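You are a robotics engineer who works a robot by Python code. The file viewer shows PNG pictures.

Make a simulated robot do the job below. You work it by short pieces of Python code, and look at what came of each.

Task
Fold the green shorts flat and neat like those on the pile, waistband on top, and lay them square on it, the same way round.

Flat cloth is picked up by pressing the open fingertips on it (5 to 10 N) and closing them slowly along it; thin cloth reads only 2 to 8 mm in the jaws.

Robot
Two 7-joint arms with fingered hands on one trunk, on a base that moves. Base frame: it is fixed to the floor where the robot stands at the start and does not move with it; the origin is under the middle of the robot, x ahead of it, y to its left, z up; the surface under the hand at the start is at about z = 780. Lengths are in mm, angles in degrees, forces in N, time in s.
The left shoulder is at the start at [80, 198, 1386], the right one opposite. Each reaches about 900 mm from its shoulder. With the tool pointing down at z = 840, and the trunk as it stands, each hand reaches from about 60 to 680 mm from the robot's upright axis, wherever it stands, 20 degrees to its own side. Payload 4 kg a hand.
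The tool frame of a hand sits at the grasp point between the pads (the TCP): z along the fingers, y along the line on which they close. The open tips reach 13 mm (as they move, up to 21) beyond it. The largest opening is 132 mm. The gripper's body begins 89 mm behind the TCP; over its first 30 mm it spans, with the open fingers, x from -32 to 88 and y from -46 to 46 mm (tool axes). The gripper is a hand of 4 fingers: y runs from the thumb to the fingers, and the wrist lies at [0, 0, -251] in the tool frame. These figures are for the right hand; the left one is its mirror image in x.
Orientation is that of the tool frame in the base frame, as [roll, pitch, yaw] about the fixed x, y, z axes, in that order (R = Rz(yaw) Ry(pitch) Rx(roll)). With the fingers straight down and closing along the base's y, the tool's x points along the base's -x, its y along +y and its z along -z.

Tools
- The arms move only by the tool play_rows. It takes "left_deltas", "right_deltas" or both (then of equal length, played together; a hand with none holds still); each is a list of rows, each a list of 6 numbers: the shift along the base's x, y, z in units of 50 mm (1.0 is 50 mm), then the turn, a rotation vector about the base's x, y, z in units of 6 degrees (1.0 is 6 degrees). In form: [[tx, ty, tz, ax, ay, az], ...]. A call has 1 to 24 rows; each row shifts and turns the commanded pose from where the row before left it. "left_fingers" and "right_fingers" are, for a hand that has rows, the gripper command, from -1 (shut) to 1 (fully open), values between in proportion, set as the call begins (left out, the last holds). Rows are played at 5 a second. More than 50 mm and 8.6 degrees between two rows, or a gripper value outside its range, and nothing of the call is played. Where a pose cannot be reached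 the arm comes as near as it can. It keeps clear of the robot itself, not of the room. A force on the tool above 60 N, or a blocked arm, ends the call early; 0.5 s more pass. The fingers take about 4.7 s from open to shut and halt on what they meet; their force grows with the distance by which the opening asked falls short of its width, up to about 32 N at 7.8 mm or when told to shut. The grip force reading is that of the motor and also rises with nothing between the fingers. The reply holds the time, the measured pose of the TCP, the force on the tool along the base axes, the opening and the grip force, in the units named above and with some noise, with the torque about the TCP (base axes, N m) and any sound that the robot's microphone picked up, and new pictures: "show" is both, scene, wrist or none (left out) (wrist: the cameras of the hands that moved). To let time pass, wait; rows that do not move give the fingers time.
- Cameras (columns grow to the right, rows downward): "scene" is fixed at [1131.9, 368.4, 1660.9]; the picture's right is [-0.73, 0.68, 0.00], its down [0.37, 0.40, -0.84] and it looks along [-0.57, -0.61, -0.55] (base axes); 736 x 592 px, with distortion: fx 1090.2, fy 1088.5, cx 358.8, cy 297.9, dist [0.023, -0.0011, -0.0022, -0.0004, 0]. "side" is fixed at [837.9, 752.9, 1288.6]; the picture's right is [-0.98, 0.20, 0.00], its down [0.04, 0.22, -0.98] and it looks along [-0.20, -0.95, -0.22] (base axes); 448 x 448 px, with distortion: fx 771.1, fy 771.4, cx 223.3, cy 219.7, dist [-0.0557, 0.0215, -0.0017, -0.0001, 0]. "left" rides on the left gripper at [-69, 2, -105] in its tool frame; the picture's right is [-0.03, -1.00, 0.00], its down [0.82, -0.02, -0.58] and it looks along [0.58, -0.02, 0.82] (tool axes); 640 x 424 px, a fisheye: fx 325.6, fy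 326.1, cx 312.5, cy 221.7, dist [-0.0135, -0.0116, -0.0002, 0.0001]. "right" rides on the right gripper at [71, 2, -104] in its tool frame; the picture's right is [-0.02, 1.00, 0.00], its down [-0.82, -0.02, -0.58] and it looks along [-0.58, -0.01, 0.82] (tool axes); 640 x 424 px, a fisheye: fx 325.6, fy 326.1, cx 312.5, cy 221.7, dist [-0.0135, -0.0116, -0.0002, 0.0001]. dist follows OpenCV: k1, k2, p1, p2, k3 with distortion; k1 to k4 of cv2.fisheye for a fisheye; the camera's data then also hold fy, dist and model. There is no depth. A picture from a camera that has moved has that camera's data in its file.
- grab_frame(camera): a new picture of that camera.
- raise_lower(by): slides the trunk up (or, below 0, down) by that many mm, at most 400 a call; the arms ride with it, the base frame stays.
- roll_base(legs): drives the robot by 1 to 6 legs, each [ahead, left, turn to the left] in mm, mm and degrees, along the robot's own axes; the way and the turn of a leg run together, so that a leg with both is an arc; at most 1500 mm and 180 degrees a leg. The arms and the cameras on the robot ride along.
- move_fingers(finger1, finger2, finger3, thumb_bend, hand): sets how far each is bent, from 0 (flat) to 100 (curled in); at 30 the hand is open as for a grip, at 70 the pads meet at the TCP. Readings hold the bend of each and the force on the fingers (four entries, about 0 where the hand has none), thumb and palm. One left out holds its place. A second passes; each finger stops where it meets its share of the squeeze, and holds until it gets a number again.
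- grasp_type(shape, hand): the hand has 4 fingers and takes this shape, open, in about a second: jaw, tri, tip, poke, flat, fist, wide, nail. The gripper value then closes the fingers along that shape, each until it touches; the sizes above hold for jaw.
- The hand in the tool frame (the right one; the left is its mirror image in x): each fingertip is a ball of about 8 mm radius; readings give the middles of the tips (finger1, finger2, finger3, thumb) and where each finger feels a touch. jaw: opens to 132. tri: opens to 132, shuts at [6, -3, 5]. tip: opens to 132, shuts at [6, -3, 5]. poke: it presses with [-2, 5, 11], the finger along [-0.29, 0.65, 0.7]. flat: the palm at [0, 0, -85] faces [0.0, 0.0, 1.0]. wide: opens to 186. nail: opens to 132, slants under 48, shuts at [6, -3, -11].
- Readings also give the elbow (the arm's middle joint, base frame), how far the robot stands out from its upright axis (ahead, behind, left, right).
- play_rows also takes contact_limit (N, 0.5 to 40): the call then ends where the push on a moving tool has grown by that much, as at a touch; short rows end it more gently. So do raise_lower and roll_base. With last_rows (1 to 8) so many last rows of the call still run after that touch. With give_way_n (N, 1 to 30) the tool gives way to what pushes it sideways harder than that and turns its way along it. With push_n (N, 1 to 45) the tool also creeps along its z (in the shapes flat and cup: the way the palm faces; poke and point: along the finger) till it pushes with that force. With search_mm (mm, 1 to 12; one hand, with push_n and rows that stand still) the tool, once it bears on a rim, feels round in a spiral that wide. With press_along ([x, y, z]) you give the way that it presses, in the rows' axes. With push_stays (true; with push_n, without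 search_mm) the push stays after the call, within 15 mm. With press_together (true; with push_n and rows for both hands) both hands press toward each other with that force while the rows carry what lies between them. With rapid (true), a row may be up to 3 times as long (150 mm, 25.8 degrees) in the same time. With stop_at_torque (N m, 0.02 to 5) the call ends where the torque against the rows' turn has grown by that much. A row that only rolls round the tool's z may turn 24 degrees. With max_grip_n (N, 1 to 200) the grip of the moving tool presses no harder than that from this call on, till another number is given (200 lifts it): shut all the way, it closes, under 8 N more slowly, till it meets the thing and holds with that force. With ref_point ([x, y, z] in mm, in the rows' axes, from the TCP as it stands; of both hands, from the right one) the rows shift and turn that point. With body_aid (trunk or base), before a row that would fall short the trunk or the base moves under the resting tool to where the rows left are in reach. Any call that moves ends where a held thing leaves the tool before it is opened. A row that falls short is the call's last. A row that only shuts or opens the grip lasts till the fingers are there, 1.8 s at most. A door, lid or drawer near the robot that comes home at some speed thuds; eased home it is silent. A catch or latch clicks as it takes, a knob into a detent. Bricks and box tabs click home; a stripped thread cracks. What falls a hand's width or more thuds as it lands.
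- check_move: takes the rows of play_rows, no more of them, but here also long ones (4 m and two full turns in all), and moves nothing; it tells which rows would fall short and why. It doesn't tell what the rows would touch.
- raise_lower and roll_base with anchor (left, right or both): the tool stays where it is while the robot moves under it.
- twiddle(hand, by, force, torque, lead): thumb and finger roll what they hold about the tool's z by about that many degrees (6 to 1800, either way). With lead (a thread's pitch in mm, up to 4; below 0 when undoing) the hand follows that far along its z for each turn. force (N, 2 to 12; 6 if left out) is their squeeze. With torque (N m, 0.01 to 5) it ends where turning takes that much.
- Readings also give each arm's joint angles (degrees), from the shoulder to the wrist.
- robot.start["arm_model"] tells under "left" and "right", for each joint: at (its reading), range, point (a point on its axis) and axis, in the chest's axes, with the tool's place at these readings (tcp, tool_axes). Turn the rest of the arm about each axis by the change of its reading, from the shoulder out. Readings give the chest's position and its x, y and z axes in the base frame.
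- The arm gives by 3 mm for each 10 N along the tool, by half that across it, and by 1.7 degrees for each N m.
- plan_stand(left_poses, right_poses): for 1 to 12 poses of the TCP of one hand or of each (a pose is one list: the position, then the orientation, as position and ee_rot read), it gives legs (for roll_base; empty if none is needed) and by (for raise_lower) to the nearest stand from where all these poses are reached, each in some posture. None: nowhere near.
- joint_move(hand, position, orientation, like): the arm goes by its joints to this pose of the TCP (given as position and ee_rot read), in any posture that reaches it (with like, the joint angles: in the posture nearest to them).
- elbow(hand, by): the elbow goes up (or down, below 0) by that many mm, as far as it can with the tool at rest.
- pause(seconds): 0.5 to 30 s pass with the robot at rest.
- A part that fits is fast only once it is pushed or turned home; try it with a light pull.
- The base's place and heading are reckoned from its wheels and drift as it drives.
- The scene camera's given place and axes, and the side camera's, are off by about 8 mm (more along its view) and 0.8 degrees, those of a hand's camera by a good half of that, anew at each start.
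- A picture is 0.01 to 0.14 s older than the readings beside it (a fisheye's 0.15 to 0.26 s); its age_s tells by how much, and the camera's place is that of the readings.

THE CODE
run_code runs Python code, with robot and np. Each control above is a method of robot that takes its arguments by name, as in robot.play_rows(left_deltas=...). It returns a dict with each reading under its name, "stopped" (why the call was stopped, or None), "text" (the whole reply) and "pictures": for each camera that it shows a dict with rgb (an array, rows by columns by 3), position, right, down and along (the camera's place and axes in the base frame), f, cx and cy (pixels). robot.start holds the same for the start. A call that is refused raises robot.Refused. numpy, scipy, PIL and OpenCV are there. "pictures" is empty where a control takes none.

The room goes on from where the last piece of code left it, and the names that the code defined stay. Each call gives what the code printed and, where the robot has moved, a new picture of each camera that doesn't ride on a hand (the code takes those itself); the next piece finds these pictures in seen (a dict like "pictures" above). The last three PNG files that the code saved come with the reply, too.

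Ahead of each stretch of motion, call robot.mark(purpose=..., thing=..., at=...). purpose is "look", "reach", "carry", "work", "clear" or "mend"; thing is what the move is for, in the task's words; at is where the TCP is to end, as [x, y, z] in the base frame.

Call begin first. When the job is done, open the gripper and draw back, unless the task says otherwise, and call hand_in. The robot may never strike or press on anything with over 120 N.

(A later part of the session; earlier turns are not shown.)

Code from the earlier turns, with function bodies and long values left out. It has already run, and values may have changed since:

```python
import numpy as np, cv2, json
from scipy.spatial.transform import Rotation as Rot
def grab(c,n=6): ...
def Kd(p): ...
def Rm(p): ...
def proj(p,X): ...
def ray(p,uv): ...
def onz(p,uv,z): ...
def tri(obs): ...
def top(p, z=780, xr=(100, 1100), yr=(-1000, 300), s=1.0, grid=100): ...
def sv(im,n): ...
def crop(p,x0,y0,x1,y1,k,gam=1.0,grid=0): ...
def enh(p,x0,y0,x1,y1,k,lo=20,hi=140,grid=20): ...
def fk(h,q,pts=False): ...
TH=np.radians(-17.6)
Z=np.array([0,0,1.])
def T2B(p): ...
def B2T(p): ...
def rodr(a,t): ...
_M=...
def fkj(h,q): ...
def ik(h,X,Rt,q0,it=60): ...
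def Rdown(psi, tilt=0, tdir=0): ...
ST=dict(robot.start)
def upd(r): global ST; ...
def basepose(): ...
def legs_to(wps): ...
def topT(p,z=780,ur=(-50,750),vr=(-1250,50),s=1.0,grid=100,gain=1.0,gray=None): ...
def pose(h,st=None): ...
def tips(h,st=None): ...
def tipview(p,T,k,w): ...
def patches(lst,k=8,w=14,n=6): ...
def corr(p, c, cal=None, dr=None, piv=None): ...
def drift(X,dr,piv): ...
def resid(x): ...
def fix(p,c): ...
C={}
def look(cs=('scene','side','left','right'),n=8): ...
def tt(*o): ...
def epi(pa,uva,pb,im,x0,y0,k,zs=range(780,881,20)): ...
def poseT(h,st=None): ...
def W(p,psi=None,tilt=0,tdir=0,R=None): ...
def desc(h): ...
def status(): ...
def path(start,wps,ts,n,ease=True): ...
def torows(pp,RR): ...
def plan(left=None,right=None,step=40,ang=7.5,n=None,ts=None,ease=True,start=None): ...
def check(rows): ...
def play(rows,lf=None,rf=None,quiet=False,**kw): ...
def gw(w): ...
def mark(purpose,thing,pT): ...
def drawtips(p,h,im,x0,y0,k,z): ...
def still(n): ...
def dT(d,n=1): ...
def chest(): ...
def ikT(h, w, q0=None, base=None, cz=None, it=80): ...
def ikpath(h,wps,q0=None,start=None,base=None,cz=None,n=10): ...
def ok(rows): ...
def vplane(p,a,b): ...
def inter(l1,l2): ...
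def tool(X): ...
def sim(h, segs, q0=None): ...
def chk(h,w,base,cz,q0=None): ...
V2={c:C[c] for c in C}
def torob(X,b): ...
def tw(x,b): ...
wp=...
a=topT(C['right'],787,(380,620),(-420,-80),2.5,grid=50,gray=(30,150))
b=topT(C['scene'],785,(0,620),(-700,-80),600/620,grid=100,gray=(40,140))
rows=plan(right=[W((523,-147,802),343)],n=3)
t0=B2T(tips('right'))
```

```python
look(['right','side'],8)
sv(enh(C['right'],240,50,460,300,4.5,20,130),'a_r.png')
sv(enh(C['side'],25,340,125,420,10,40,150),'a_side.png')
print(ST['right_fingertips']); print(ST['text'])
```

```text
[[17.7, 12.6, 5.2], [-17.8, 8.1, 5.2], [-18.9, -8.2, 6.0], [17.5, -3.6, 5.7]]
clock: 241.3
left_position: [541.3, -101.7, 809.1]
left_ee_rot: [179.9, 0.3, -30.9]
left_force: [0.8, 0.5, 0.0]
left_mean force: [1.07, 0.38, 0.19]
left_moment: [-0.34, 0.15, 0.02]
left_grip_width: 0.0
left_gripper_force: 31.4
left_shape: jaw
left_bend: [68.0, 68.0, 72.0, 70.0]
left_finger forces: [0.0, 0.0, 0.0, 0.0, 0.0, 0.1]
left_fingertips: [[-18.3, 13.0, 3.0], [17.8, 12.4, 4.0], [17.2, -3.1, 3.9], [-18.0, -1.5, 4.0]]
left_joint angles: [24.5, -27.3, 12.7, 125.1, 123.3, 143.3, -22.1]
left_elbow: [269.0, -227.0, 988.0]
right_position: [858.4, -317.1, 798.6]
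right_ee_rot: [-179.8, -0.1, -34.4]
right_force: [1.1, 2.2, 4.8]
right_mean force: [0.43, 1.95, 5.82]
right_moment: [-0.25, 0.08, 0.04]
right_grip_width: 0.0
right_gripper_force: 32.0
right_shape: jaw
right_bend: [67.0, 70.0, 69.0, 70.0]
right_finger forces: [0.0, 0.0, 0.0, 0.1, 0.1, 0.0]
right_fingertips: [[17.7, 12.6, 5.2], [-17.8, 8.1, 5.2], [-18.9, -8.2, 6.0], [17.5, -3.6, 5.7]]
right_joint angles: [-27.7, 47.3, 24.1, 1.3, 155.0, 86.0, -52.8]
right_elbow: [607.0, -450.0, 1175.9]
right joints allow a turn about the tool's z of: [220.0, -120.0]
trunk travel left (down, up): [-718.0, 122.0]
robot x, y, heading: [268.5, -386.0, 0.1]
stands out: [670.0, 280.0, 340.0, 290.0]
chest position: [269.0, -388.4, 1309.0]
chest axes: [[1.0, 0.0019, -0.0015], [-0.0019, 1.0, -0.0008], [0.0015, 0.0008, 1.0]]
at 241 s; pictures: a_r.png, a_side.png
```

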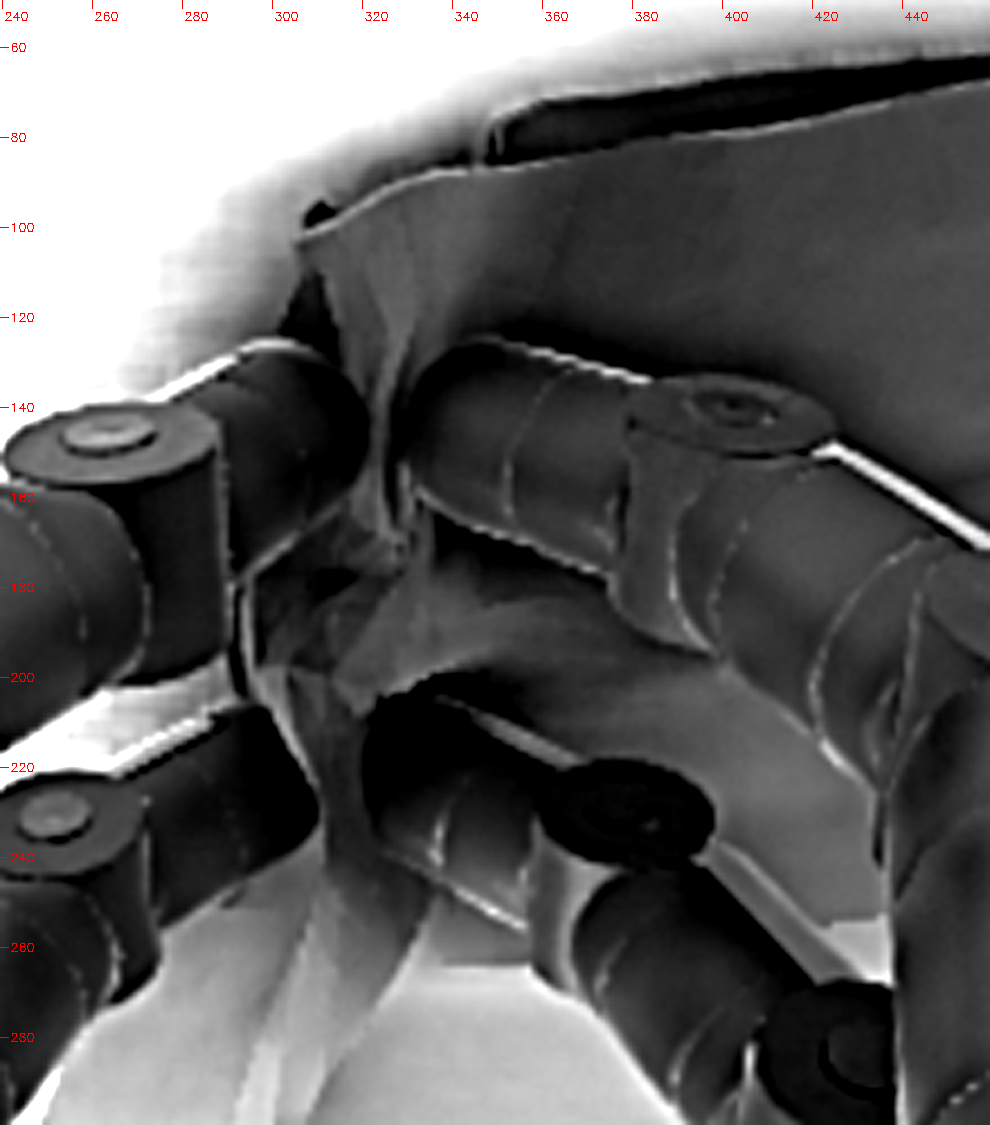

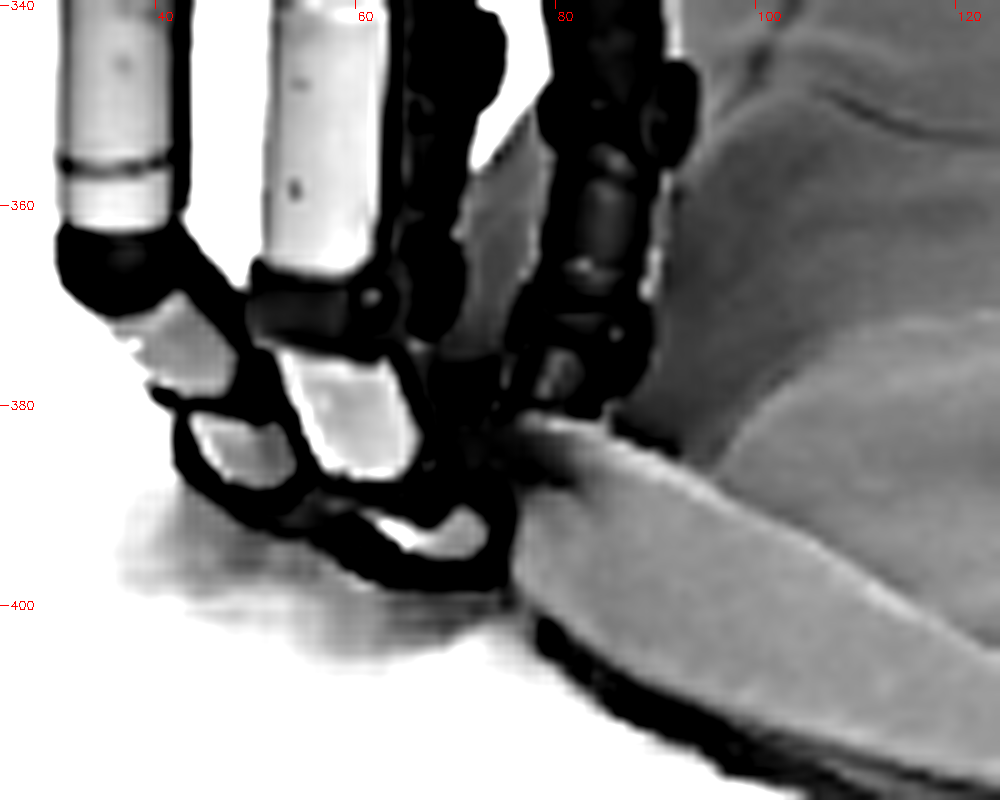

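```python
B0=(-27,-413,17.7)
def vc(u): return -316-(u-280)*0.023
print('phase1 end')
for cz in (1309,1350,1380,1410):
    res=[]
    for tilt,td in [(0,0),(15,18),(25,18),(15,60),(25,60),(25,100),(35,60)]:
        q,e,a=chk('left',W((146,vc(146)+125,1000),-5,tilt,td),B0,cz); res.append((tilt,td,e,a))
    print(cz,res); print('   R',chk('right',W((511,vc(511)+125,878),350,3,40),B0,cz))
for B1 in [(-33,-663,17.7),(-40,-690,17.7),(-35,-680,10)]:
  for cz in (1350,1380,1410):
    print(B1,cz,'R',chk('right',W((507,-464,808),374,0,40),B1,cz))
    for tilt,td in [(0,0),(20,90)]:
        print('     L',tilt,chk('left',W((136,-553,810),8,tilt,td),B1,cz),chk('left',W((130,-612,810),8,tilt,td),B1,cz))
```

```text
phase1 end
1309 [(0, 0, 39.7, 7.5), (15, 18, 3.1, 0.2), (25, 18, 22.3, 3.4), (15, 60, 24.7, 4.4), (25, 60, 25.6, 3.7), (25, 100, 97.9, 1.7), (35, 60, 33.7, 3.9)]
   R ([-26, 23, 61, 4, 148, 103, -69], 0.1, 0.0)
1350 [(0, 0, 19.3, 3.5), (15, 18, 0.1, 0.0), (25, 18, 20.1, 2.9), (15, 60, 5.1, 0.9), (25, 60, 7.4, 1.0), (25, 100, 76.0, 1.6), (35, 60, 17.5, 2.0)]
   R ([-26, 24, 55, 4, 151, 96, -66], 0.1, 0.0)
1380 [(0, 0, 3.4, 0.6), (15, 18, 0.0, 0.0), (25, 18, 15.4, 2.0), (15, 60, 0.2, 0.0), (25, 60, 0.0, 0.0), (25, 100, 30.7, 3.7), (35, 60, 5.3, 0.6)]
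   R ([-26, 27, 48, 4, 153, 91, -63], 0.0, 0.0)
1410 [(0, 0, 0.0, 0.0), (15, 18, 0.0, 0.0), (25, 18, 7.6, 0.9), (15, 60, 0.0, 0.0), (25, 60, 0.0, 0.0), (25, 100, 13.3, 1.5), (35, 60, 0.3, 0.0)]
   R ([-26, 30, 40, 4, 155, 85, -61], 0.0, 0.0)
(-33, -663, 17.7) 1350 R ([-24, 33, 36, 4, 155, 87, -87], 0.1, 0.0)
     L 0 ([-52, -26, -3, 130, 135, 127, 87], 0.2, 0.0) ([-65, -20, -2, 126, 132, 131, 98], 0.0, 0.0)
     L 20 ([-69, -17, 1, 118, 95, 160, 74], 0.0, 0.0) ([-77, -22, 26, 96, 99, 159, 84], 0.3, 0.0)
(-33, -663, 17.7) 1380 R ([-24, 40, 24, 4, 157, 80, -85], 0.4, 0.0)
     L 0 ([-52, -25, -5, 126, 140, 119, 92], 0.3, 0.0) ([-65, -19, -5, 122, 138, 122, 104], 0.0, 0.0)
     L 20 ([-69, -15, -4, 116, 108, 146, 87], 0.0, 0.0) ([-77, -8, -3, 108, 105, 153, 90], 0.1, 0.0)
(-33, -663, 17.7) 1410 R ([-24, 53, -3, 13, 159, 74, -83], 0.4, 0.0)
     L 0 ([-52, -23, -7, 121, 144, 111, 96], 0.4, 0.0) ([-66, -18, -7, 117, 143, 114, 108], 0.0, 0.0)
     L 20 ([-69, -13, -8, 111, 116, 135, 96], 0.0, 0.0) ([-77, -6, -7, 104, 115, 140, 101], 0.1, 0.1)
(-40, -690, 17.7) 1350 R ([-26, 48, 17, 4, 157, 82, -84], 0.2, 0.0)
     L 0 ([-43, -27, -3, 131, 135, 127, 79], 0.0, 0.0) ([-59, -22, -2, 128, 133, 130, 92], 0.0, 0.0)
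     L 20 ([-63, -19, -1, 121, 99, 154, 73], 0.0, 0.0) ([-73, -19, 13, 107, 95, 162, 76], 0.0, 0.0)
(-40, -690, 17.7) 1380 R ([-26, 58, -11, 21, 157, 81, -84], 3.0, 0.3)
     L 0 ([-43, -26, -5, 127, 140, 118, 84], 0.0, 0.0) ([-59, -21, -5, 123, 139, 121, 98], 0.0, 0.0)
     L 20 ([-63, -17, -5, 118, 110, 142, 85], 0.4, 0.1) ([-73, -11, -4, 111, 106, 150, 88], 0.0, 0.0)
(-40, -690, 17.7) 1410 R ([-26, 57, -13, 22, 159, 78, -82], 18.0, 0.9)
     L 0 ([-43, -24, -7, 122, 144, 110, 88], 0.0, 0.0) ([-59, -20, -7, 119, 143, 113, 102], 0.0, 0.0)
     L 20 ([-63, -15, -8, 114, 117, 132, 93], 0.0, 0.0) ([-73, -9, -7, 107, 115, 138, 98], 0.0, 0.0)
(-35, -680, 10) 1350 R ([-33, 60, -10, 23, 155, 86, -86], 4.8, 0.4)
     L 0 ([-43, -31, -4, 134, 137, 123, 88], 0.1, 0.0) ([-59, -25, -3, 130, 135, 128, 102], 0.0, 0.0)
     L 20 ([-63, -22, -1, 123, 99, 157, 79], 0.0, 0.0) ([-72, -27, 24, 103, 99, 160, 86], 0.2, 0.0)
(-35, -680, 10) 1380 R ([-33, 57, -10, 24, 157, 84, -85], 18.5, 1.0)
     L 0 ([-43, -30, -6, 130, 142, 115, 93], 0.1, 0.0) ([-59, -24, -5, 126, 140, 119, 107], 0.0, 0.0)
     L 20 ([-63, -20, -5, 120, 110, 144, 91], 0.0, 0.0) ([-72, -13, -4, 113, 106, 152, 93], 0.0, 0.0)
(-35, -680, 10) 1410 R ([-33, 42, -1, 37, 154, 92, -88], 44.9, 2.5)
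     L 0 ([-43, -29, -8, 125, 146, 107, 97], 0.2, 0.0) ([-59, -23, -8, 121, 144, 111, 112], 0.0, 0.0)
     L 20 ([-63, -18, -8, 116, 118, 134, 100], 0.0, 0.0) ([-72, -11, -7, 109, 116, 140, 104], 0.0, 0.0)
at 241 s; pictures: none, as the robot has not moved
```

```python
L=[W((149,-95,862),-10,4,40),W((152,vc(152)+135,925),-4,12,45)]
Rr=[W((513,-178,808),346,0),W((511,vc(511)+128,811),352,2,40)]
rows=plan(left=L,right=Rr,step=22); ok(rows)
mark('work','green shorts',(330,-186,938))
play(rows,quiet=True)
upd(robot.raise_lower(by=68)); status(); print(ST['right_fingertips'])
look(['left','right'],2)
sv(np.vstack([crop(C['left'],0,0,640,424,1.3,0.7),crop(C['right'],0,0,640,424,1.3,0.7)]),'a_w.png')
```

```text
9 rows; left hand would fall short: row 4, 5, 6, 7, 8, 9 (row 4: the arm would meet the robot's body; short by 22.0 mm and 2.0 degrees; another posture of the arm reaches the last pose; with body_aid the robot looks for a place from which the rows are in reach)
Traceback (most recent call last):
  File "code103", line 3, in <module>
    rows=plan(left=L,right=Rr,step=22); ok(rows)
                                        ~~^^^^^^
  File "code36", line 14, in ok
    assert 'every row is in reach' in t, 'not in reach'
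           ^^^^^^^^^^^^^^^^^^^^^^^^^^^^
AssertionError: not in reach
at 241 s; pictures: scene, side
```

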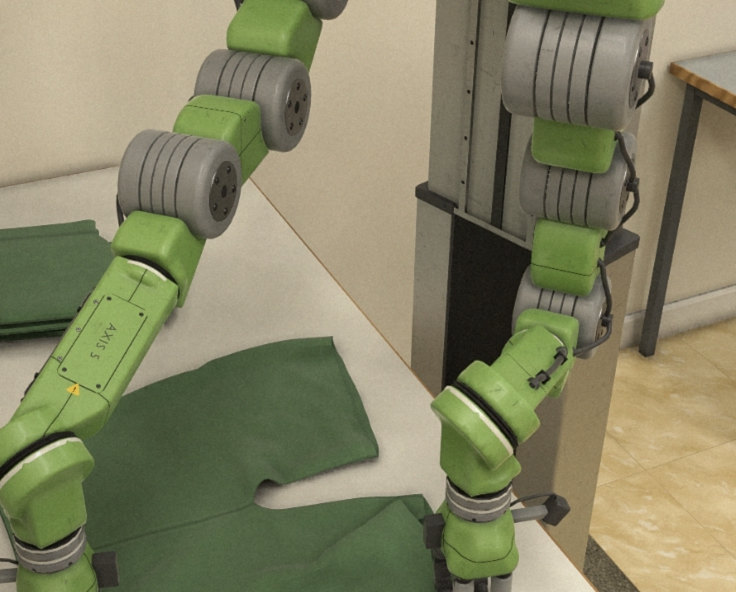

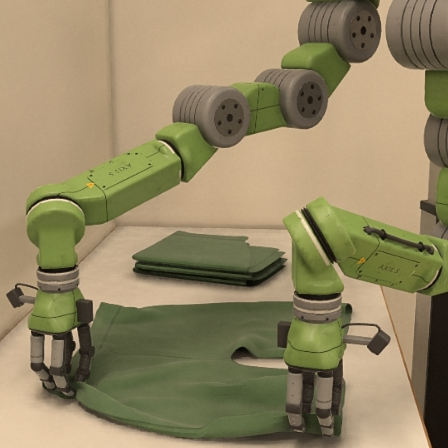

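```python
def cm(rows,full=False):
    n=len(next(iter(rows.values()))); k=int(np.ceil(n/24)); kw={}
    for h,r in rows.items():
        if k>1:
            rr=[]
            for i in range(0,n,k):
                b=r[i:i+k]; Rr=Rot.identity()
                for x in b: Rr=Rot.from_rotvec(np.radians(x[3:]*6))*Rr
                rr.append(np.r_[b[:,:3].sum(0),np.degrees(Rr.as_rotvec())/6])
            r=np.array(rr)
        kw[h+'_deltas']=r.tolist()
    t=robot.check_move(**kw)['text']; return t if full else t.split('\n')[0][:170]
for w,z in [(135,925),(135,880),(170,880),(170,850)]:
  for tilt,td in [(0,0),(10,-30),(15,0),(15,90),(20,-70)]:
    L=[W((149,-60-(250-w)*0.4,810+(z-810)*0.45),-10,tilt/2,td),W((152,vc(152)+w,z),-4,tilt,td)]
    print(w,z,tilt,td,cm(plan(left=L,step=22)))
```

```text
135 925 0 0 left hand would fall short: row 5, 6, 7, 8, 9 (row 5: the arm would meet the robot's body; short by 24.0 mm and 1.0 degrees; another posture of the arm reaches the last p
135 925 10 -30 left hand would fall short: row 4, 5, 6, 7, 8, 9 (row 4: the arm would meet the robot's body; short by 16.0 mm and 1.0 degrees; another posture of the arm reaches the las
135 925 15 0 left hand would fall short: row 3, 4, 5, 6, 7, 8, 9 (row 3: the arm would meet the robot's body; short by 16.0 mm and 2.0 degrees; another posture of the arm reaches the 
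135 925 15 90 left hand would fall short: row 3, 4, 5, 6, 7, 8, 9 (row 3: the arm would meet the robot's body; short by 14.0 mm and 2.0 degrees; another posture of the arm reaches the 
135 925 20 -70 left hand would fall short: row 4, 5, 6, 7, 8, 9 (row 4: the arm would meet the robot's body; short by 4.0 mm and 1.0 degrees; no clear posture reaches the last pose from
135 880 0 0 left hand would fall short: row 4, 5, 6, 7, 8 (row 4: the arm would meet the robot's body; short by 20.0 mm and 1.0 degrees; another posture of the arm reaches the last p
135 880 10 -30 left hand would fall short: row 3, 4, 5, 6, 7, 8 (row 3: the arm would meet the robot's body; short by 11.0 mm and 1.0 degrees; another posture of the arm reaches the las
135 880 15 0 left hand would fall short: row 2, 3, 4, 5, 6, 7, 8 (row 2: the arm would meet the robot's body; short by 5.0 mm and 1.0 degrees; another posture of the arm reaches the l
135 880 15 90 left hand would fall short: row 2, 3, 4, 5, 6, 7, 8 (row 2: the arm would meet the robot's body; short by 4.0 mm and 1.0 degrees; another posture of the arm reaches the l
135 880 20 -70 left hand would fall short: row 5, 6, 7, 8 (row 5: the arm would meet the robot's body; short by 5.0 mm and 1.0 degrees; no clear posture reaches the last pose from here;
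170 880 0 0 left hand would fall short: row 4, 5, 6 (row 4: the arm would meet the robot's body; short by 14.0 mm and 1.0 degrees; another posture of the arm reaches the last pose; w
170 880 10 -30 left hand would fall short: row 3, 4, 5, 6 (row 3: the arm would meet the robot's body; short by 11.0 mm and 1.0 degrees; no clear posture reaches the last pose from here
170 880 15 0 left hand would fall short: row 2, 3, 4, 5, 6 (row 2: the arm would meet the robot's body; short by 9.0 mm and 2.0 degrees; no clear posture reaches the last pose from he
170 880 15 90 left hand would fall short: row 2, 3, 4, 5, 6 (row 2: the arm would meet the robot's body; short by 7.0 mm and 1.0 degrees; another posture of the arm reaches the last po
170 880 20 -70 left hand would fall short: row 4, 5, 6 (row 4: the arm would meet the robot's body; short by 13.0 mm and 2.0 degrees; the last pose is in reach with the trunk moved by 5
170 850 0 0 left hand would fall short: row 3, 4, 5 (row 3: the arm would meet the robot's body; short by 16.0 mm and 2.0 degrees; another posture of the arm reaches the last pose; w
170 850 10 -30 left hand would fall short: row 2, 3, 4, 5 (row 2: the arm would meet the robot's body; short by 7.0 mm and 1.0 degrees; no clear posture reaches the last pose from here;
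170 850 15 0 left hand would fall short: row 2, 3, 4, 5 (row 2: the arm would meet the robot's body; short by 18.0 mm and 4.0 degrees; no clear posture reaches the last pose from here
170 850 15 90 left hand would fall short: row 2, 3, 4, 5 (row 2: the arm would meet the robot's body; short by 17.0 mm and 4.0 degrees; another posture of the arm reaches the last pose
170 850 20 -70 left hand would fall short: row 5 (row 5: the arm would meet the robot's body; short by 4.0 mm and 1.0 degrees; the last pose is in reach with the trunk moved by 50.0 mm;
at 241 s; pictures: scene, side
```

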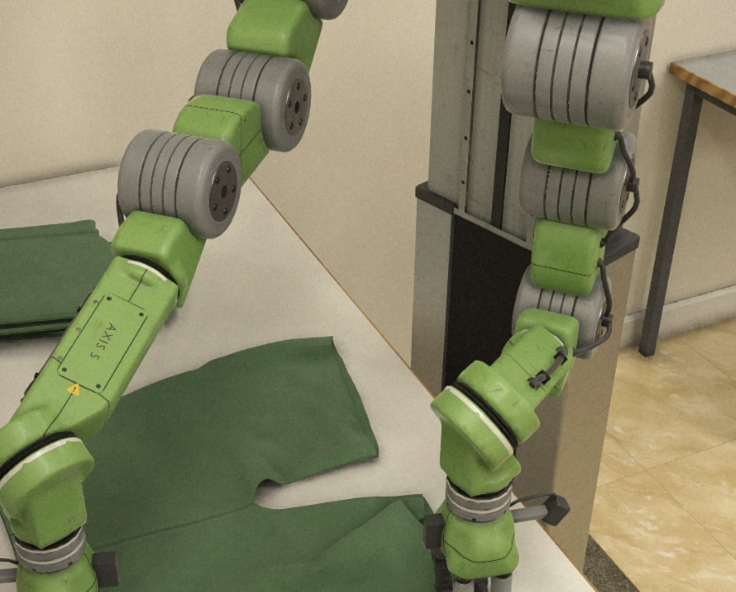

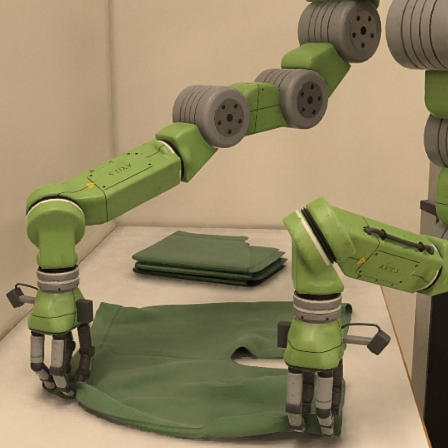

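```python
def ikJ3(h,X,Rt,q0,j3,it=60):
    q=np.array(q0,float); q[2]=j3; rg=_M[h]['rg']; lo=rg[:,0]+2; hi=rg[:,1]-2
    for k in range(it):
        x,r,J,ps=fkj(h,q); e=np.r_[X-x,Rot.from_matrix(Rt@r.T).as_rotvec()*300]
        if np.linalg.norm(e)<0.5: break
        n=np.linalg.norm(e); e=e*min(1,80/n); Jm=J.copy(); Jm[:,2]=0
        dq=np.degrees(Jm.T@np.linalg.solve(Jm@Jm.T+100*np.eye(6),e)); q=np.clip(q+dq,lo,hi)
    x,r,J,ps=fkj(h,q); return q,np.linalg.norm(np.r_[X-x,Rot.from_matrix(Rt@r.T).as_rotvec()*300])
def toR(w,base,cz):
    cR=rodr(Z,np.radians(base[2])); cp=np.array([base[0],base[1],cz]); return cR.T@(w[0]-cp),cR.T@w[1]
def clr(h,q):
    P=fk(h,q,True)[2]; out=[]
    for p in P[2:4]:
        dx=max(p[0]+64,-167-p[0],0); dy=max(abs(p[1])-140,0); out.append(np.hypot(dx,dy))
    return min(out),P[3]
def postures(h,w,base,cz):
    X,Rt=toR(w,base,cz); q0=ikT(h,w,None,base,cz,100)[0]; res=[]
    for j3 in range(-22,92,8):
        q,e=ikJ3(h,X,Rt,q0,j3)
        if e<2: res.append((j3,int(clr(h,q)[0])))
    return int(q0[2]),int(clr(h,q0)[0]),res
print(clr('left',ST['left_joint angles']))
for cz in (1309,1380,1420):
  for w,z in [(250,810),(210,860),(170,920),(135,995),(0,1020),(-130,995),(-240,810)]:
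    print(cz,w,z,postures('left',W((150,vc(150)+w,z),-4,0,0),B0 if w>100 else (-33,-413-(135-w if w>-131 else 265),17.7),cz))
```

```text
(np.float64(69.08442081118292), array([   0.94638942,  163.5504501 , -320.86513245]))
1309 250 810 (11, 66, [(-22, 70), (-14, 70), (-6, 70), (2, 69), (10, 68), (18, 67), (26, 56), (34, 45), (42, 34), (50, 24), (58, 15), (66, 7)])
1309 210 860 (24, 57, [(26, 56), (34, 45), (42, 37), (50, 30), (58, 26)])
1309 170 920 (61, 54, [])
1309 135 995 (56, 83, [])
1309 0 1020 (58, 83, [])
1309 -130 995 (59, 83, [])
1309 -240 810 (3, 143, [(-14, 142), (-6, 141), (2, 142), (10, 144), (18, 146), (26, 150), (34, 152), (42, 152), (50, 153), (58, 153)])
1380 250 810 (-2, 57, [(-22, 59), (-14, 59), (-6, 59), (2, 59), (10, 59), (18, 59), (26, 53), (34, 43), (42, 34), (50, 25), (58, 17), (66, 9), (74, 3)])
1380 210 860 (4, 43, [(-22, 45), (-14, 46), (-6, 45), (2, 45), (10, 45), (18, 44), (26, 43), (34, 40), (42, 33), (50, 28), (58, 25)])
1380 170 920 (15, 59, [(2, 61), (10, 61), (18, 60), (26, 59), (34, 58), (42, 55), (50, 55), (58, 54)])
1380 135 995 (60, 82, [])
1380 0 1020 (61, 83, [])
1380 -130 995 (62, 84, [])
1380 -240 810 (-4, 142, [(-22, 142), (-14, 141), (-6, 142), (2, 143), (10, 144), (18, 147), (26, 150), (34, 152), (42, 152), (50, 151), (58, 150), (66, 149)])
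1420 250 810 (-6, 59, [(-22, 61), (-14, 61), (-6, 61), (2, 61), (10, 61), (18, 62), (26, 55), (34, 45), (42, 36), (50, 28), (58, 20), (66, 13), (74, 7)])
1420 210 860 (-2, 40, [(-22, 42), (-14, 42), (-6, 42), (2, 42), (10, 42), (18, 42), (26, 42), (34, 40), (42, 34), (50, 29), (58, 26), (66, 24)])
1420 170 920 (5, 56, [(-14, 57), (-6, 57), (2, 56), (10, 56), (18, 56), (26, 56), (34, 55), (42, 55), (50, 54)])
1420 135 995 (38, 82, [(42, 82), (50, 82)])
1420 0 1020 (54, 83, [(58, 83)])
1420 -130 995 (40, 83, [(42, 83), (50, 83), (58, 83)])
1420 -240 810 (-7, 142, [(-22, 142), (-14, 141), (-6, 142), (2, 142), (10, 144), (18, 147), (26, 149), (34, 150), (42, 150), (50, 149), (58, 147), (66, 146)])
at 241 s; pictures: none, as the robot has not moved
```

```python
S=(-52,-482,33); E=(-52,-482-255,33)
print('R start',chk('right',W((514.7,-169.4,799),343),S,1309))
for cz,w,z,t in [(1309,250,810,0),(1309,215,862,4),(1309,170,900,8),(1309,130,927,10),(1377,130,995,10)]:
    wv=W((150,vc(150)+w,z),-4,t,60); q=ikT('left',wv,None,S,cz,100); print(cz,w,z,q[0].round(),round(q[1],1),round(clr('left',q[0])[0]))
for w,z,t in [(-125,995,10),(-190,945,15),(-230,870,15),(-240,812,15),(-300,812,10)]:
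    wv=W((142,vc(142)+w,z),6,t,90); q=ikT('left',wv,None,E,1377,100); print(w,z,q[0].round(),round(q[1],1),round(clr('left',q[0])[0]))
for w,z in [(-127,878),(-142,810),(-200,810)]:
    print(chk('right',W((507,vc(507)+w,z),374,0),E,1377))
```

```text
R start ([-15, 55, 11, 7, 155, 86, -50], 0.1, 0.0)
1309 250 810 [  8.  -8.  13. 108. 120. 147. -14.] 0.1 130
1309 215 862 [  1. -18.  24. 115. 106. 161. -21.] 0.2 107
1309 170 900 [ -9. -33.  42. 114. 103. 162. -12.] 0.0 90
1309 130 927 [-20. -44.  57. 111. 101. 160.  -2.] 0.4 104
1377 130 995 [-20. -44.  57. 111. 101. 160.  -2.] 0.4 104
-125 995 [-22. -52.  71. 100. 100. 158.  11.] 0.0 110
-190 945 [-43. -42.  50. 107.  94. 159.  29.] 0.0 140
-230 870 [-52. -18.   6. 121. 103. 150.  47.] 0.0 148
-240 812 [-54. -14.  -3. 116. 118. 131.  67.] 0.0 149
-300 812 [-62. -11.  -2. 114. 122. 133.  74.] 0.0 154
([-14, 37, 37, 4, 152, 93, -85], 0.2, 0.0)
([-13, 45, 17, 5, 157, 80, -81], 0.2, 0.0)
([-8, 23, 45, 4, 155, 85, -87], 0.1, 0.0)
at 241 s; pictures: none, as the robot has not moved
```

```python
mark('work','green shorts',(330,-186,938))
lg=legs_to([S]); print(lg)
r=upd(robot.roll_base(legs=lg,anchor='both')); status()
L=[W((149,-95,862),-10,4,60),W((152,vc(152)+130,926),-4,10,60)]
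Rr=[W((513,-178,808),346,0),W((511,vc(511)+128,811),352,2,40)]
rows=plan(left=L,right=Rr,step=22); ok(rows)
play(rows,quiet=True)
upd(robot.raise_lower(by=68)); status(); print(ST['right_fingertips'])
look(['left','right'],2)
sv(np.vstack([crop(C['left'],0,0,640,424,1.3,0.7),crop(C['right'],0,0,640,424,1.3,0.7)]),'a_w.png')
```

```text
[[-52.33715960211478, -51.29734506404754, 15.299999999999999]]
t 244.0 stopped None base [ -50. -488.] 32.6 chest z 1309.3
left T[150.5, -62.4, 809.0] x=[0.97, -0.24, 0.0] z=[0.0, 0.0, -1.0] w=0.0 gf=32.0 F=[-0.1, 0.2, -1.3] ff=[0.0, 0.0, 0.0, 0.0, 0.0, 0.0] q=[9, -9, 15, 107, 121, 146, -24]
right T[517.4, -174.6, 798.5] x=[0.96, -0.3, -0.0] z=[-0.0, 0.01, -1.0] w=0.0 gf=32.1 F=[-0.9, 2.3, 5.0] ff=[0.0, 0.0, 0.1, 0.0, 0.0, 0.0] q=[-15, 55, 10, 8, 155, 86, -51]
9 rows; every row is in reach
left joints allow a turn about the tool's z of: [190.0, -170.0]
right joints allow a turn about the tool's z of: [240.0, -110.0]
t 248.7 stopped None base [ -50. -488.] 32.6 chest z 1378.6
left T[153.0, -181.8, 993.9] x=[0.99, -0.07, 0.07] z=[0.08, 0.15, -0.98] w=0.0 gf=32.5 F=[0.8, 0.8, 0.9] ff=[0.1, 0.0, 0.0, 0.1, 0.0, 0.0] q=[-19, -41, 53, 114, 97, 164, -7]
right T[510.9, -192.7, 877.9] x=[0.99, -0.14, 0.02] z=[0.02, 0.03, -1.0] w=0.0 gf=32.0 F=[-0.8, -0.1, -1.4] ff=[0.1, 0.0, 0.0, 0.0, 0.0, 0.0] q=[-14, 33, 30, 20, 150, 99, -65]
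[[17.1, 12.6, 5.3], [-17.5, 8.8, 5.4], [-18.9, -8.2, 6.0], [18.3, -2.1, 5.2]]
at 249 s; pictures: scene, side, a_w.png
```

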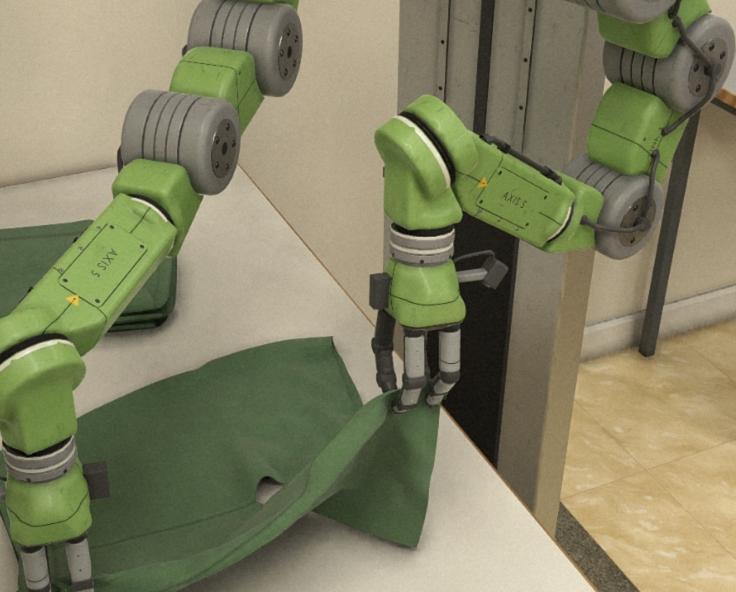

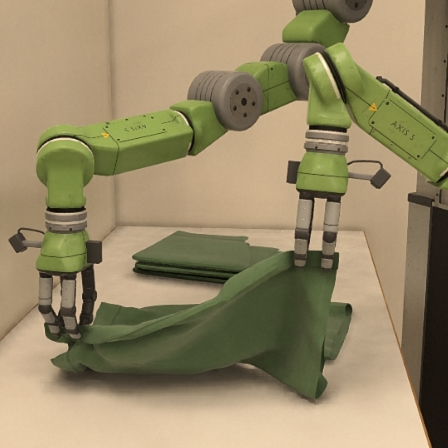

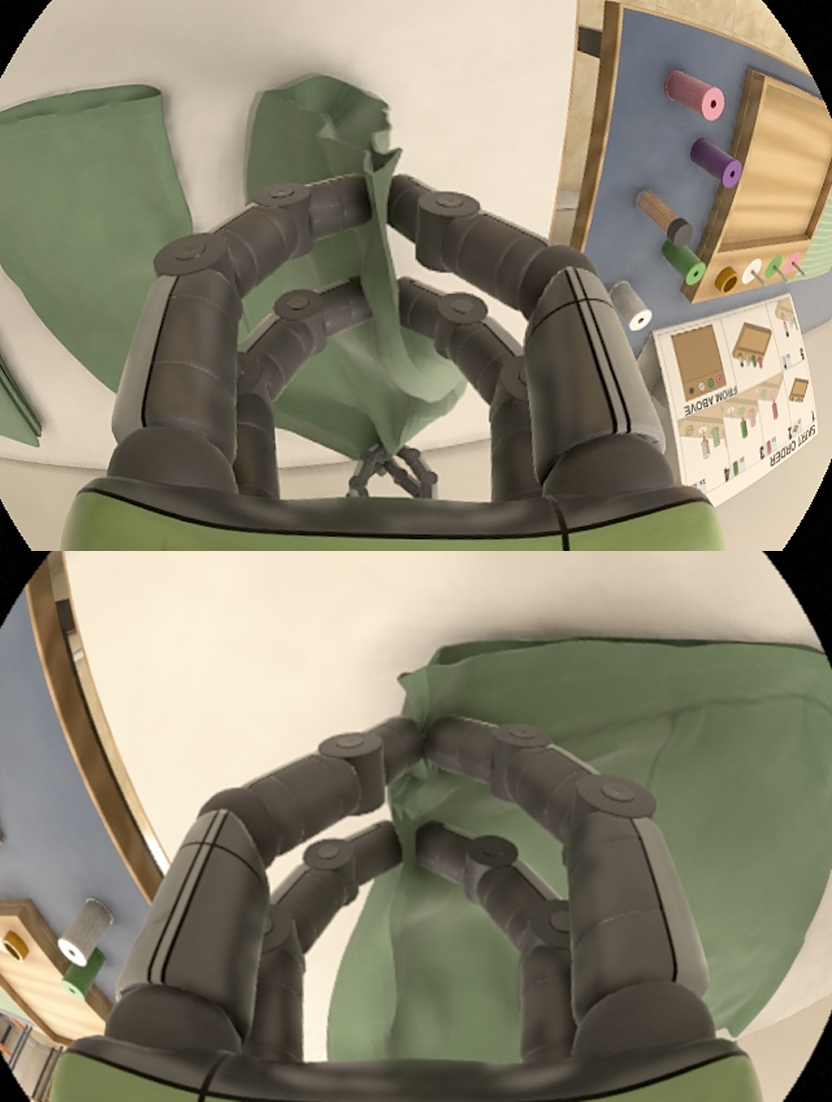

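```python
look(['right','side','scene'],6)
sv(enh(C['right'],240,50,460,300,4.5,20,140),'a_r.png')
sv(enh(C['side'],30,240,360,410,4,40,150),'a_side.png')
```

```text
at 249 s; pictures: a_r.png, a_side.png
```

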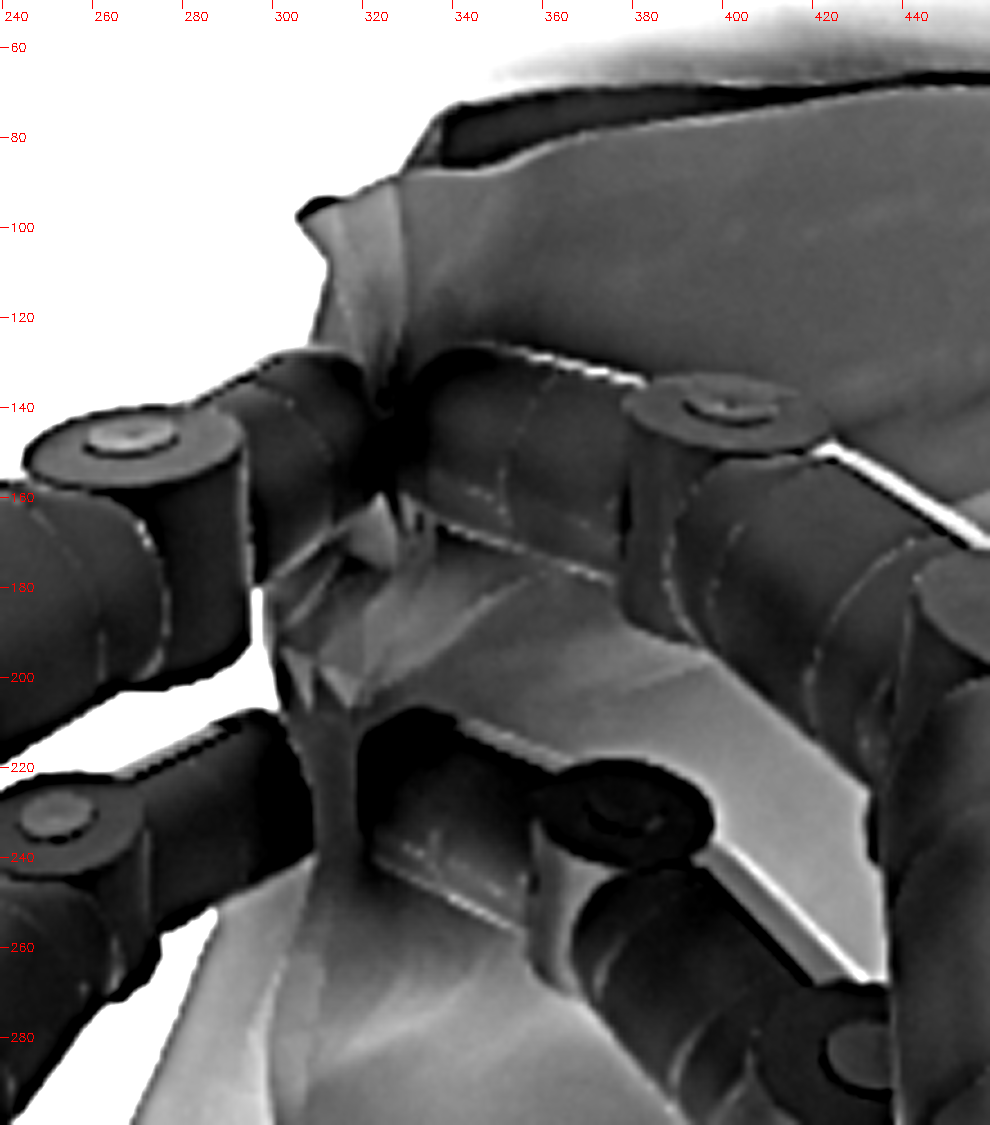

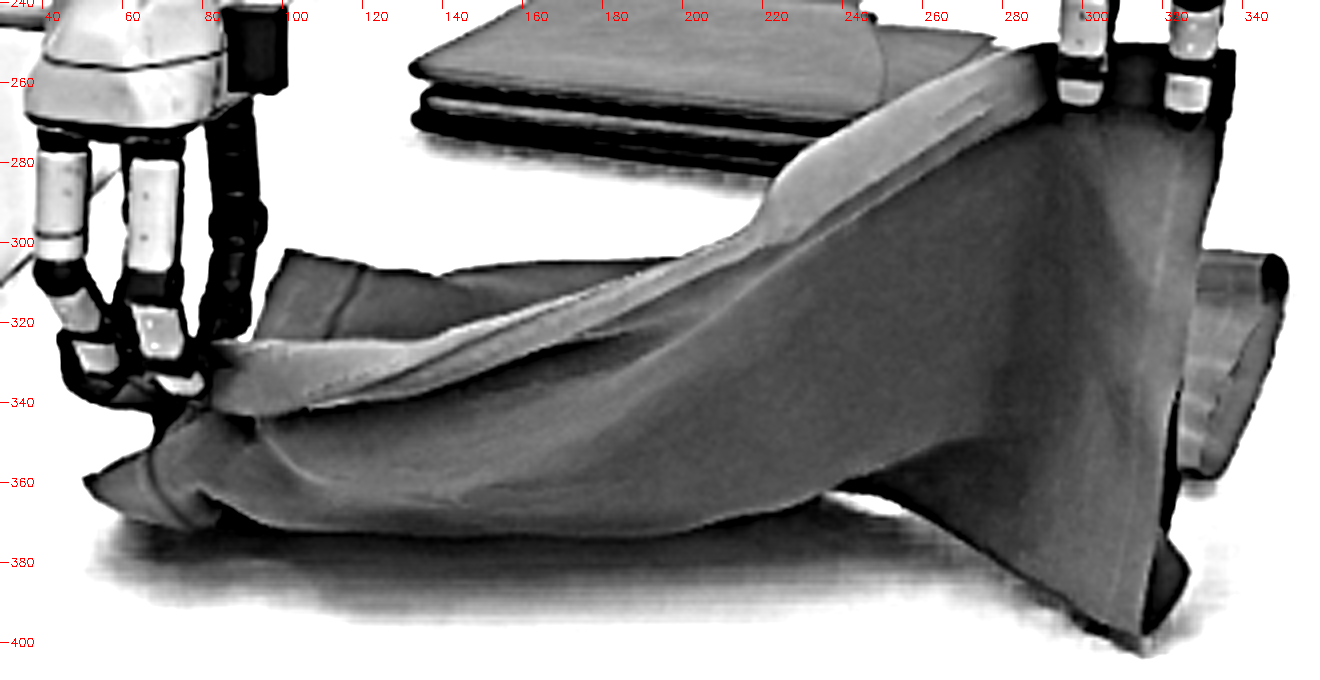

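```python
print('inner corner',tt((C['side'],(316,402)),(C['scene'],(416,547))))
print('top corner',tt((C['side'],(338,252)),(C['scene'],(441,392))))
print('R inner hem',B2T(onz(C['scene'],(378,457),785)).round(0),'R outer hem',B2T(onz(C['scene'],(332,337),797)).round(0), tt((C['side'],(349,303)),(C['scene'],(332,337))))
print('R waist corner',tt((C['side'],(101,302)),(V2['side'],(106,302))) if 0 else '')
for h in ('left','right'):
    tp=tips(h); print(h,proj(C['side'],tp).round(0).tolist(),proj(C['scene'],tp).round(0).tolist())
sv(crop(C['scene'],200,320,500,592,3,0.7,20),'a_scene.png')
```

```text
inner corner ([142.0, -181.0, 782.0], [0.5, 0.5])
top corner ([123.0, -169.0, 1006.0], [6.6, 6.6])
R inner hem [[ 118. -329.  785.]] R outer hem [[  77. -567.  797.]] ([80.0, -558.0, 804.0], [0.8, 0.8])
R waist corner 
left [[325.0, 263.0], [300.0, 260.0], [299.0, 262.0], [325.0, 265.0]] [[424.0, 391.0], [391.0, 397.0], [397.0, 404.0], [429.0, 398.0]]
right [[60.0, 326.0], [81.0, 329.0], [77.0, 333.0], [55.0, 329.0]] [[42.0, 583.0], [80.0, 578.0], [83.0, 591.0], [41.0, 594.0]]
at 249 s; pictures: a_scene.png
```

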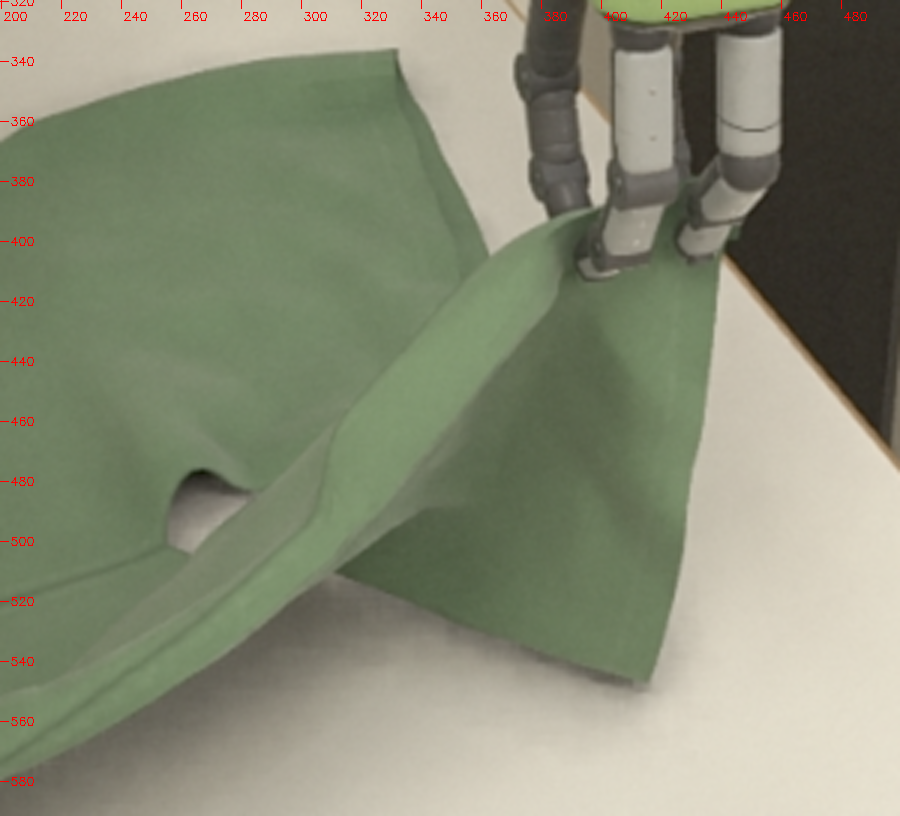

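```python
def phase3(dv):
    L=[W((148,-420+dv,958),2,12,80),W((143,-470+dv,912),5,14,90),W((139,-508+dv,866),7,14,95),W((136,-535+dv,826),8,14,95),W((135,-543+dv,813),8,12,95)]
    Rr=[W((510,-408+dv,872),362,2,40),W((509,-432+dv,858),367,1,40),W((508,-449+dv,840),371,0),W((507,-460+dv,820),373,0),W((507,-463+dv,812),374,0)]
    return L,Rr
for ride in (190,230):
    L,Rr=phase3(ride)
    L2=L+[W((128,-600+ride,813),8,5,95)]; R2=Rr+[W((494,-520+ride,812),374,0)]
    print(ride,cm(plan(left=L2,right=R2,step=25),True))
```

```text
190 every row is in reach
left fingertips at the last pose, as now bent (base frame): [[397.0, -440.0, 807.0], [432.0, -446.0, 808.0], [435.0, -430.0, 809.0], [399.0, -426.0, 808.0]]
right fingertips at the last pose, as now bent (base frame): [[807.0, -477.0, 808.0], [772.0, -471.0, 808.0], [773.0, -455.0, 807.0], [808.0, -463.0, 808.0]]
230 every row is in reach
left fingertips at the last pose, as now bent (base frame): [[409.0, -402.0, 808.0], [444.0, -408.0, 808.0], [447.0, -392.0, 809.0], [411.0, -388.0, 809.0]]
right fingertips at the last pose, as now bent (base frame): [[820.0, -439.0, 808.0], [784.0, -433.0, 808.0], [785.0, -417.0, 807.0], [820.0, -425.0, 808.0]]
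at 249 s; pictures: scene, side
```

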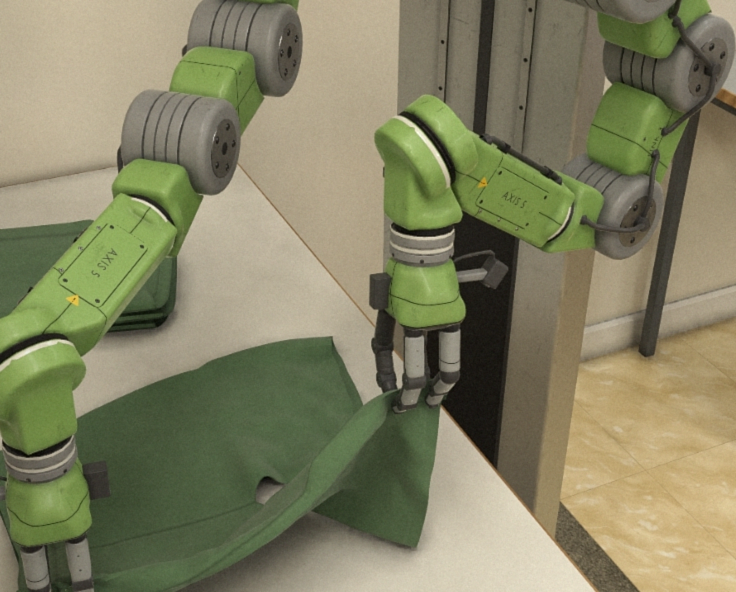

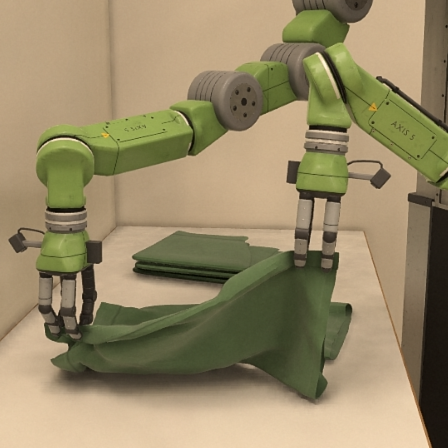

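```python
mark('work','green shorts',(330,-372,936))
b=B2T([*basepose()[:2],0]); hd=basepose()[2]-np.degrees(TH)
lg=legs_to([(b[0]-3,b[1]-180,hd)]); print(lg)
r=upd(robot.roll_base(legs=lg)); status(); print(ST['right_fingertips'])
look(n=3)
sv(np.vstack([crop(C['left'],0,0,640,424,1.3,0.7),crop(C['right'],0,0,640,424,1.3,0.7)]),'a_w.png')
```

```text
[[-99.5060984922568, -150.02511910626598, 0.0]]
t 251.4 stopped None base [ -58. -667.] 32.8 chest z 1378.6
left T[147.2, -365.4, 994.2] x=[0.99, -0.07, 0.07] z=[0.08, 0.15, -0.98] w=0.0 gf=32.0 F=[-0.4, 0.6, 0.0] ff=[0.1, 0.1, 0.0, 0.1, 0.0, 0.0] q=[-19, -41, 53, 114, 97, 164, -6]
right T[505.4, -374.3, 878.6] x=[0.99, -0.13, 0.02] z=[0.03, 0.02, -1.0] w=0.0 gf=32.2 F=[-1.0, 0.2, -1.0] ff=[0.1, 0.0, 0.0, 0.0, 0.0, 0.0] q=[-14, 34, 30, 20, 150, 99, -65]
[[17.1, 12.6, 5.3], [-17.5, 8.8, 5.4], [-18.9, -8.2, 6.0], [18.3, -2.1, 5.2]]
at 252 s; pictures: scene, side, a_w.png
```

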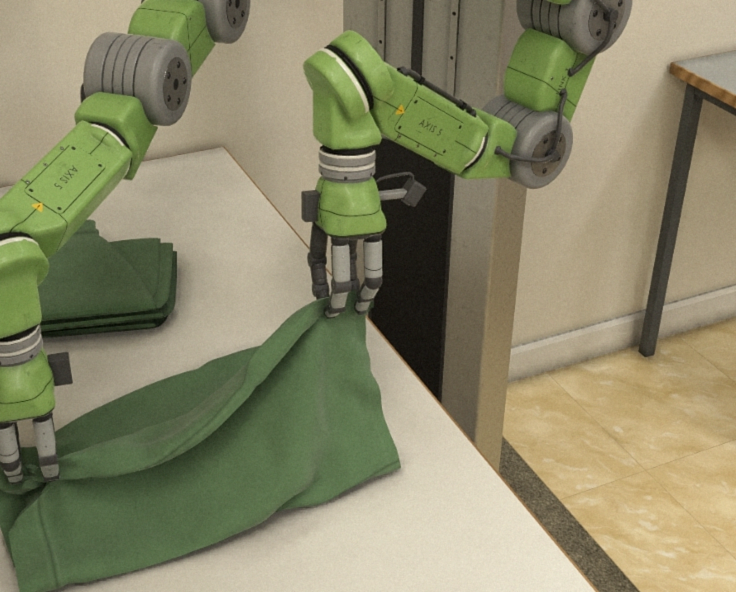

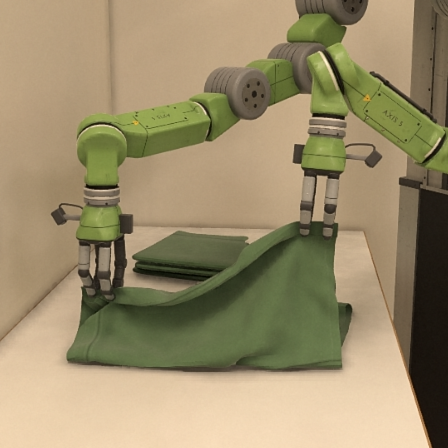

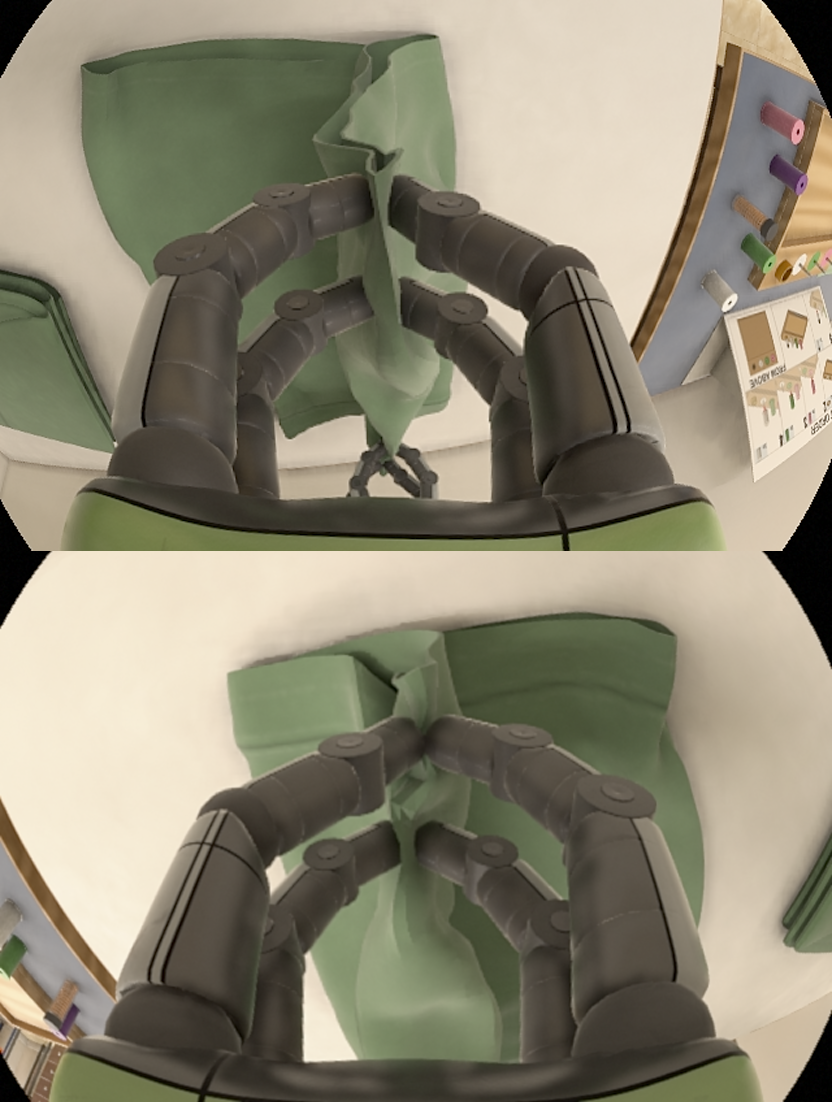

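```python
look(n=6); V6={c:C[c] for c in C}
print('inner corner',tt((C['side'],(342,367)),(C['scene'],(400,467))))
a=topT(C['left'],788,(40,600),(-720,-200),1.4,grid=50,gray=(30,160)); b=topT(C['right'],788,(40,600),(-720,-200),1.4,grid=50,gray=(30,160))
sv(np.hstack([a,b]),'a_top.png')
sv(topT(C['scene'],785,(40,600),(-720,-200),1.4,grid=50,gray=(30,160)),'a_s.png')
sv(enh(C['right'],160,30,540,300,3,20,150),'a_r.png')
```

```text
inner corner ([101.0, -303.0, 784.0], [0.6, 0.6])
at 252 s; pictures: a_top.png, a_s.png, a_r.png
```

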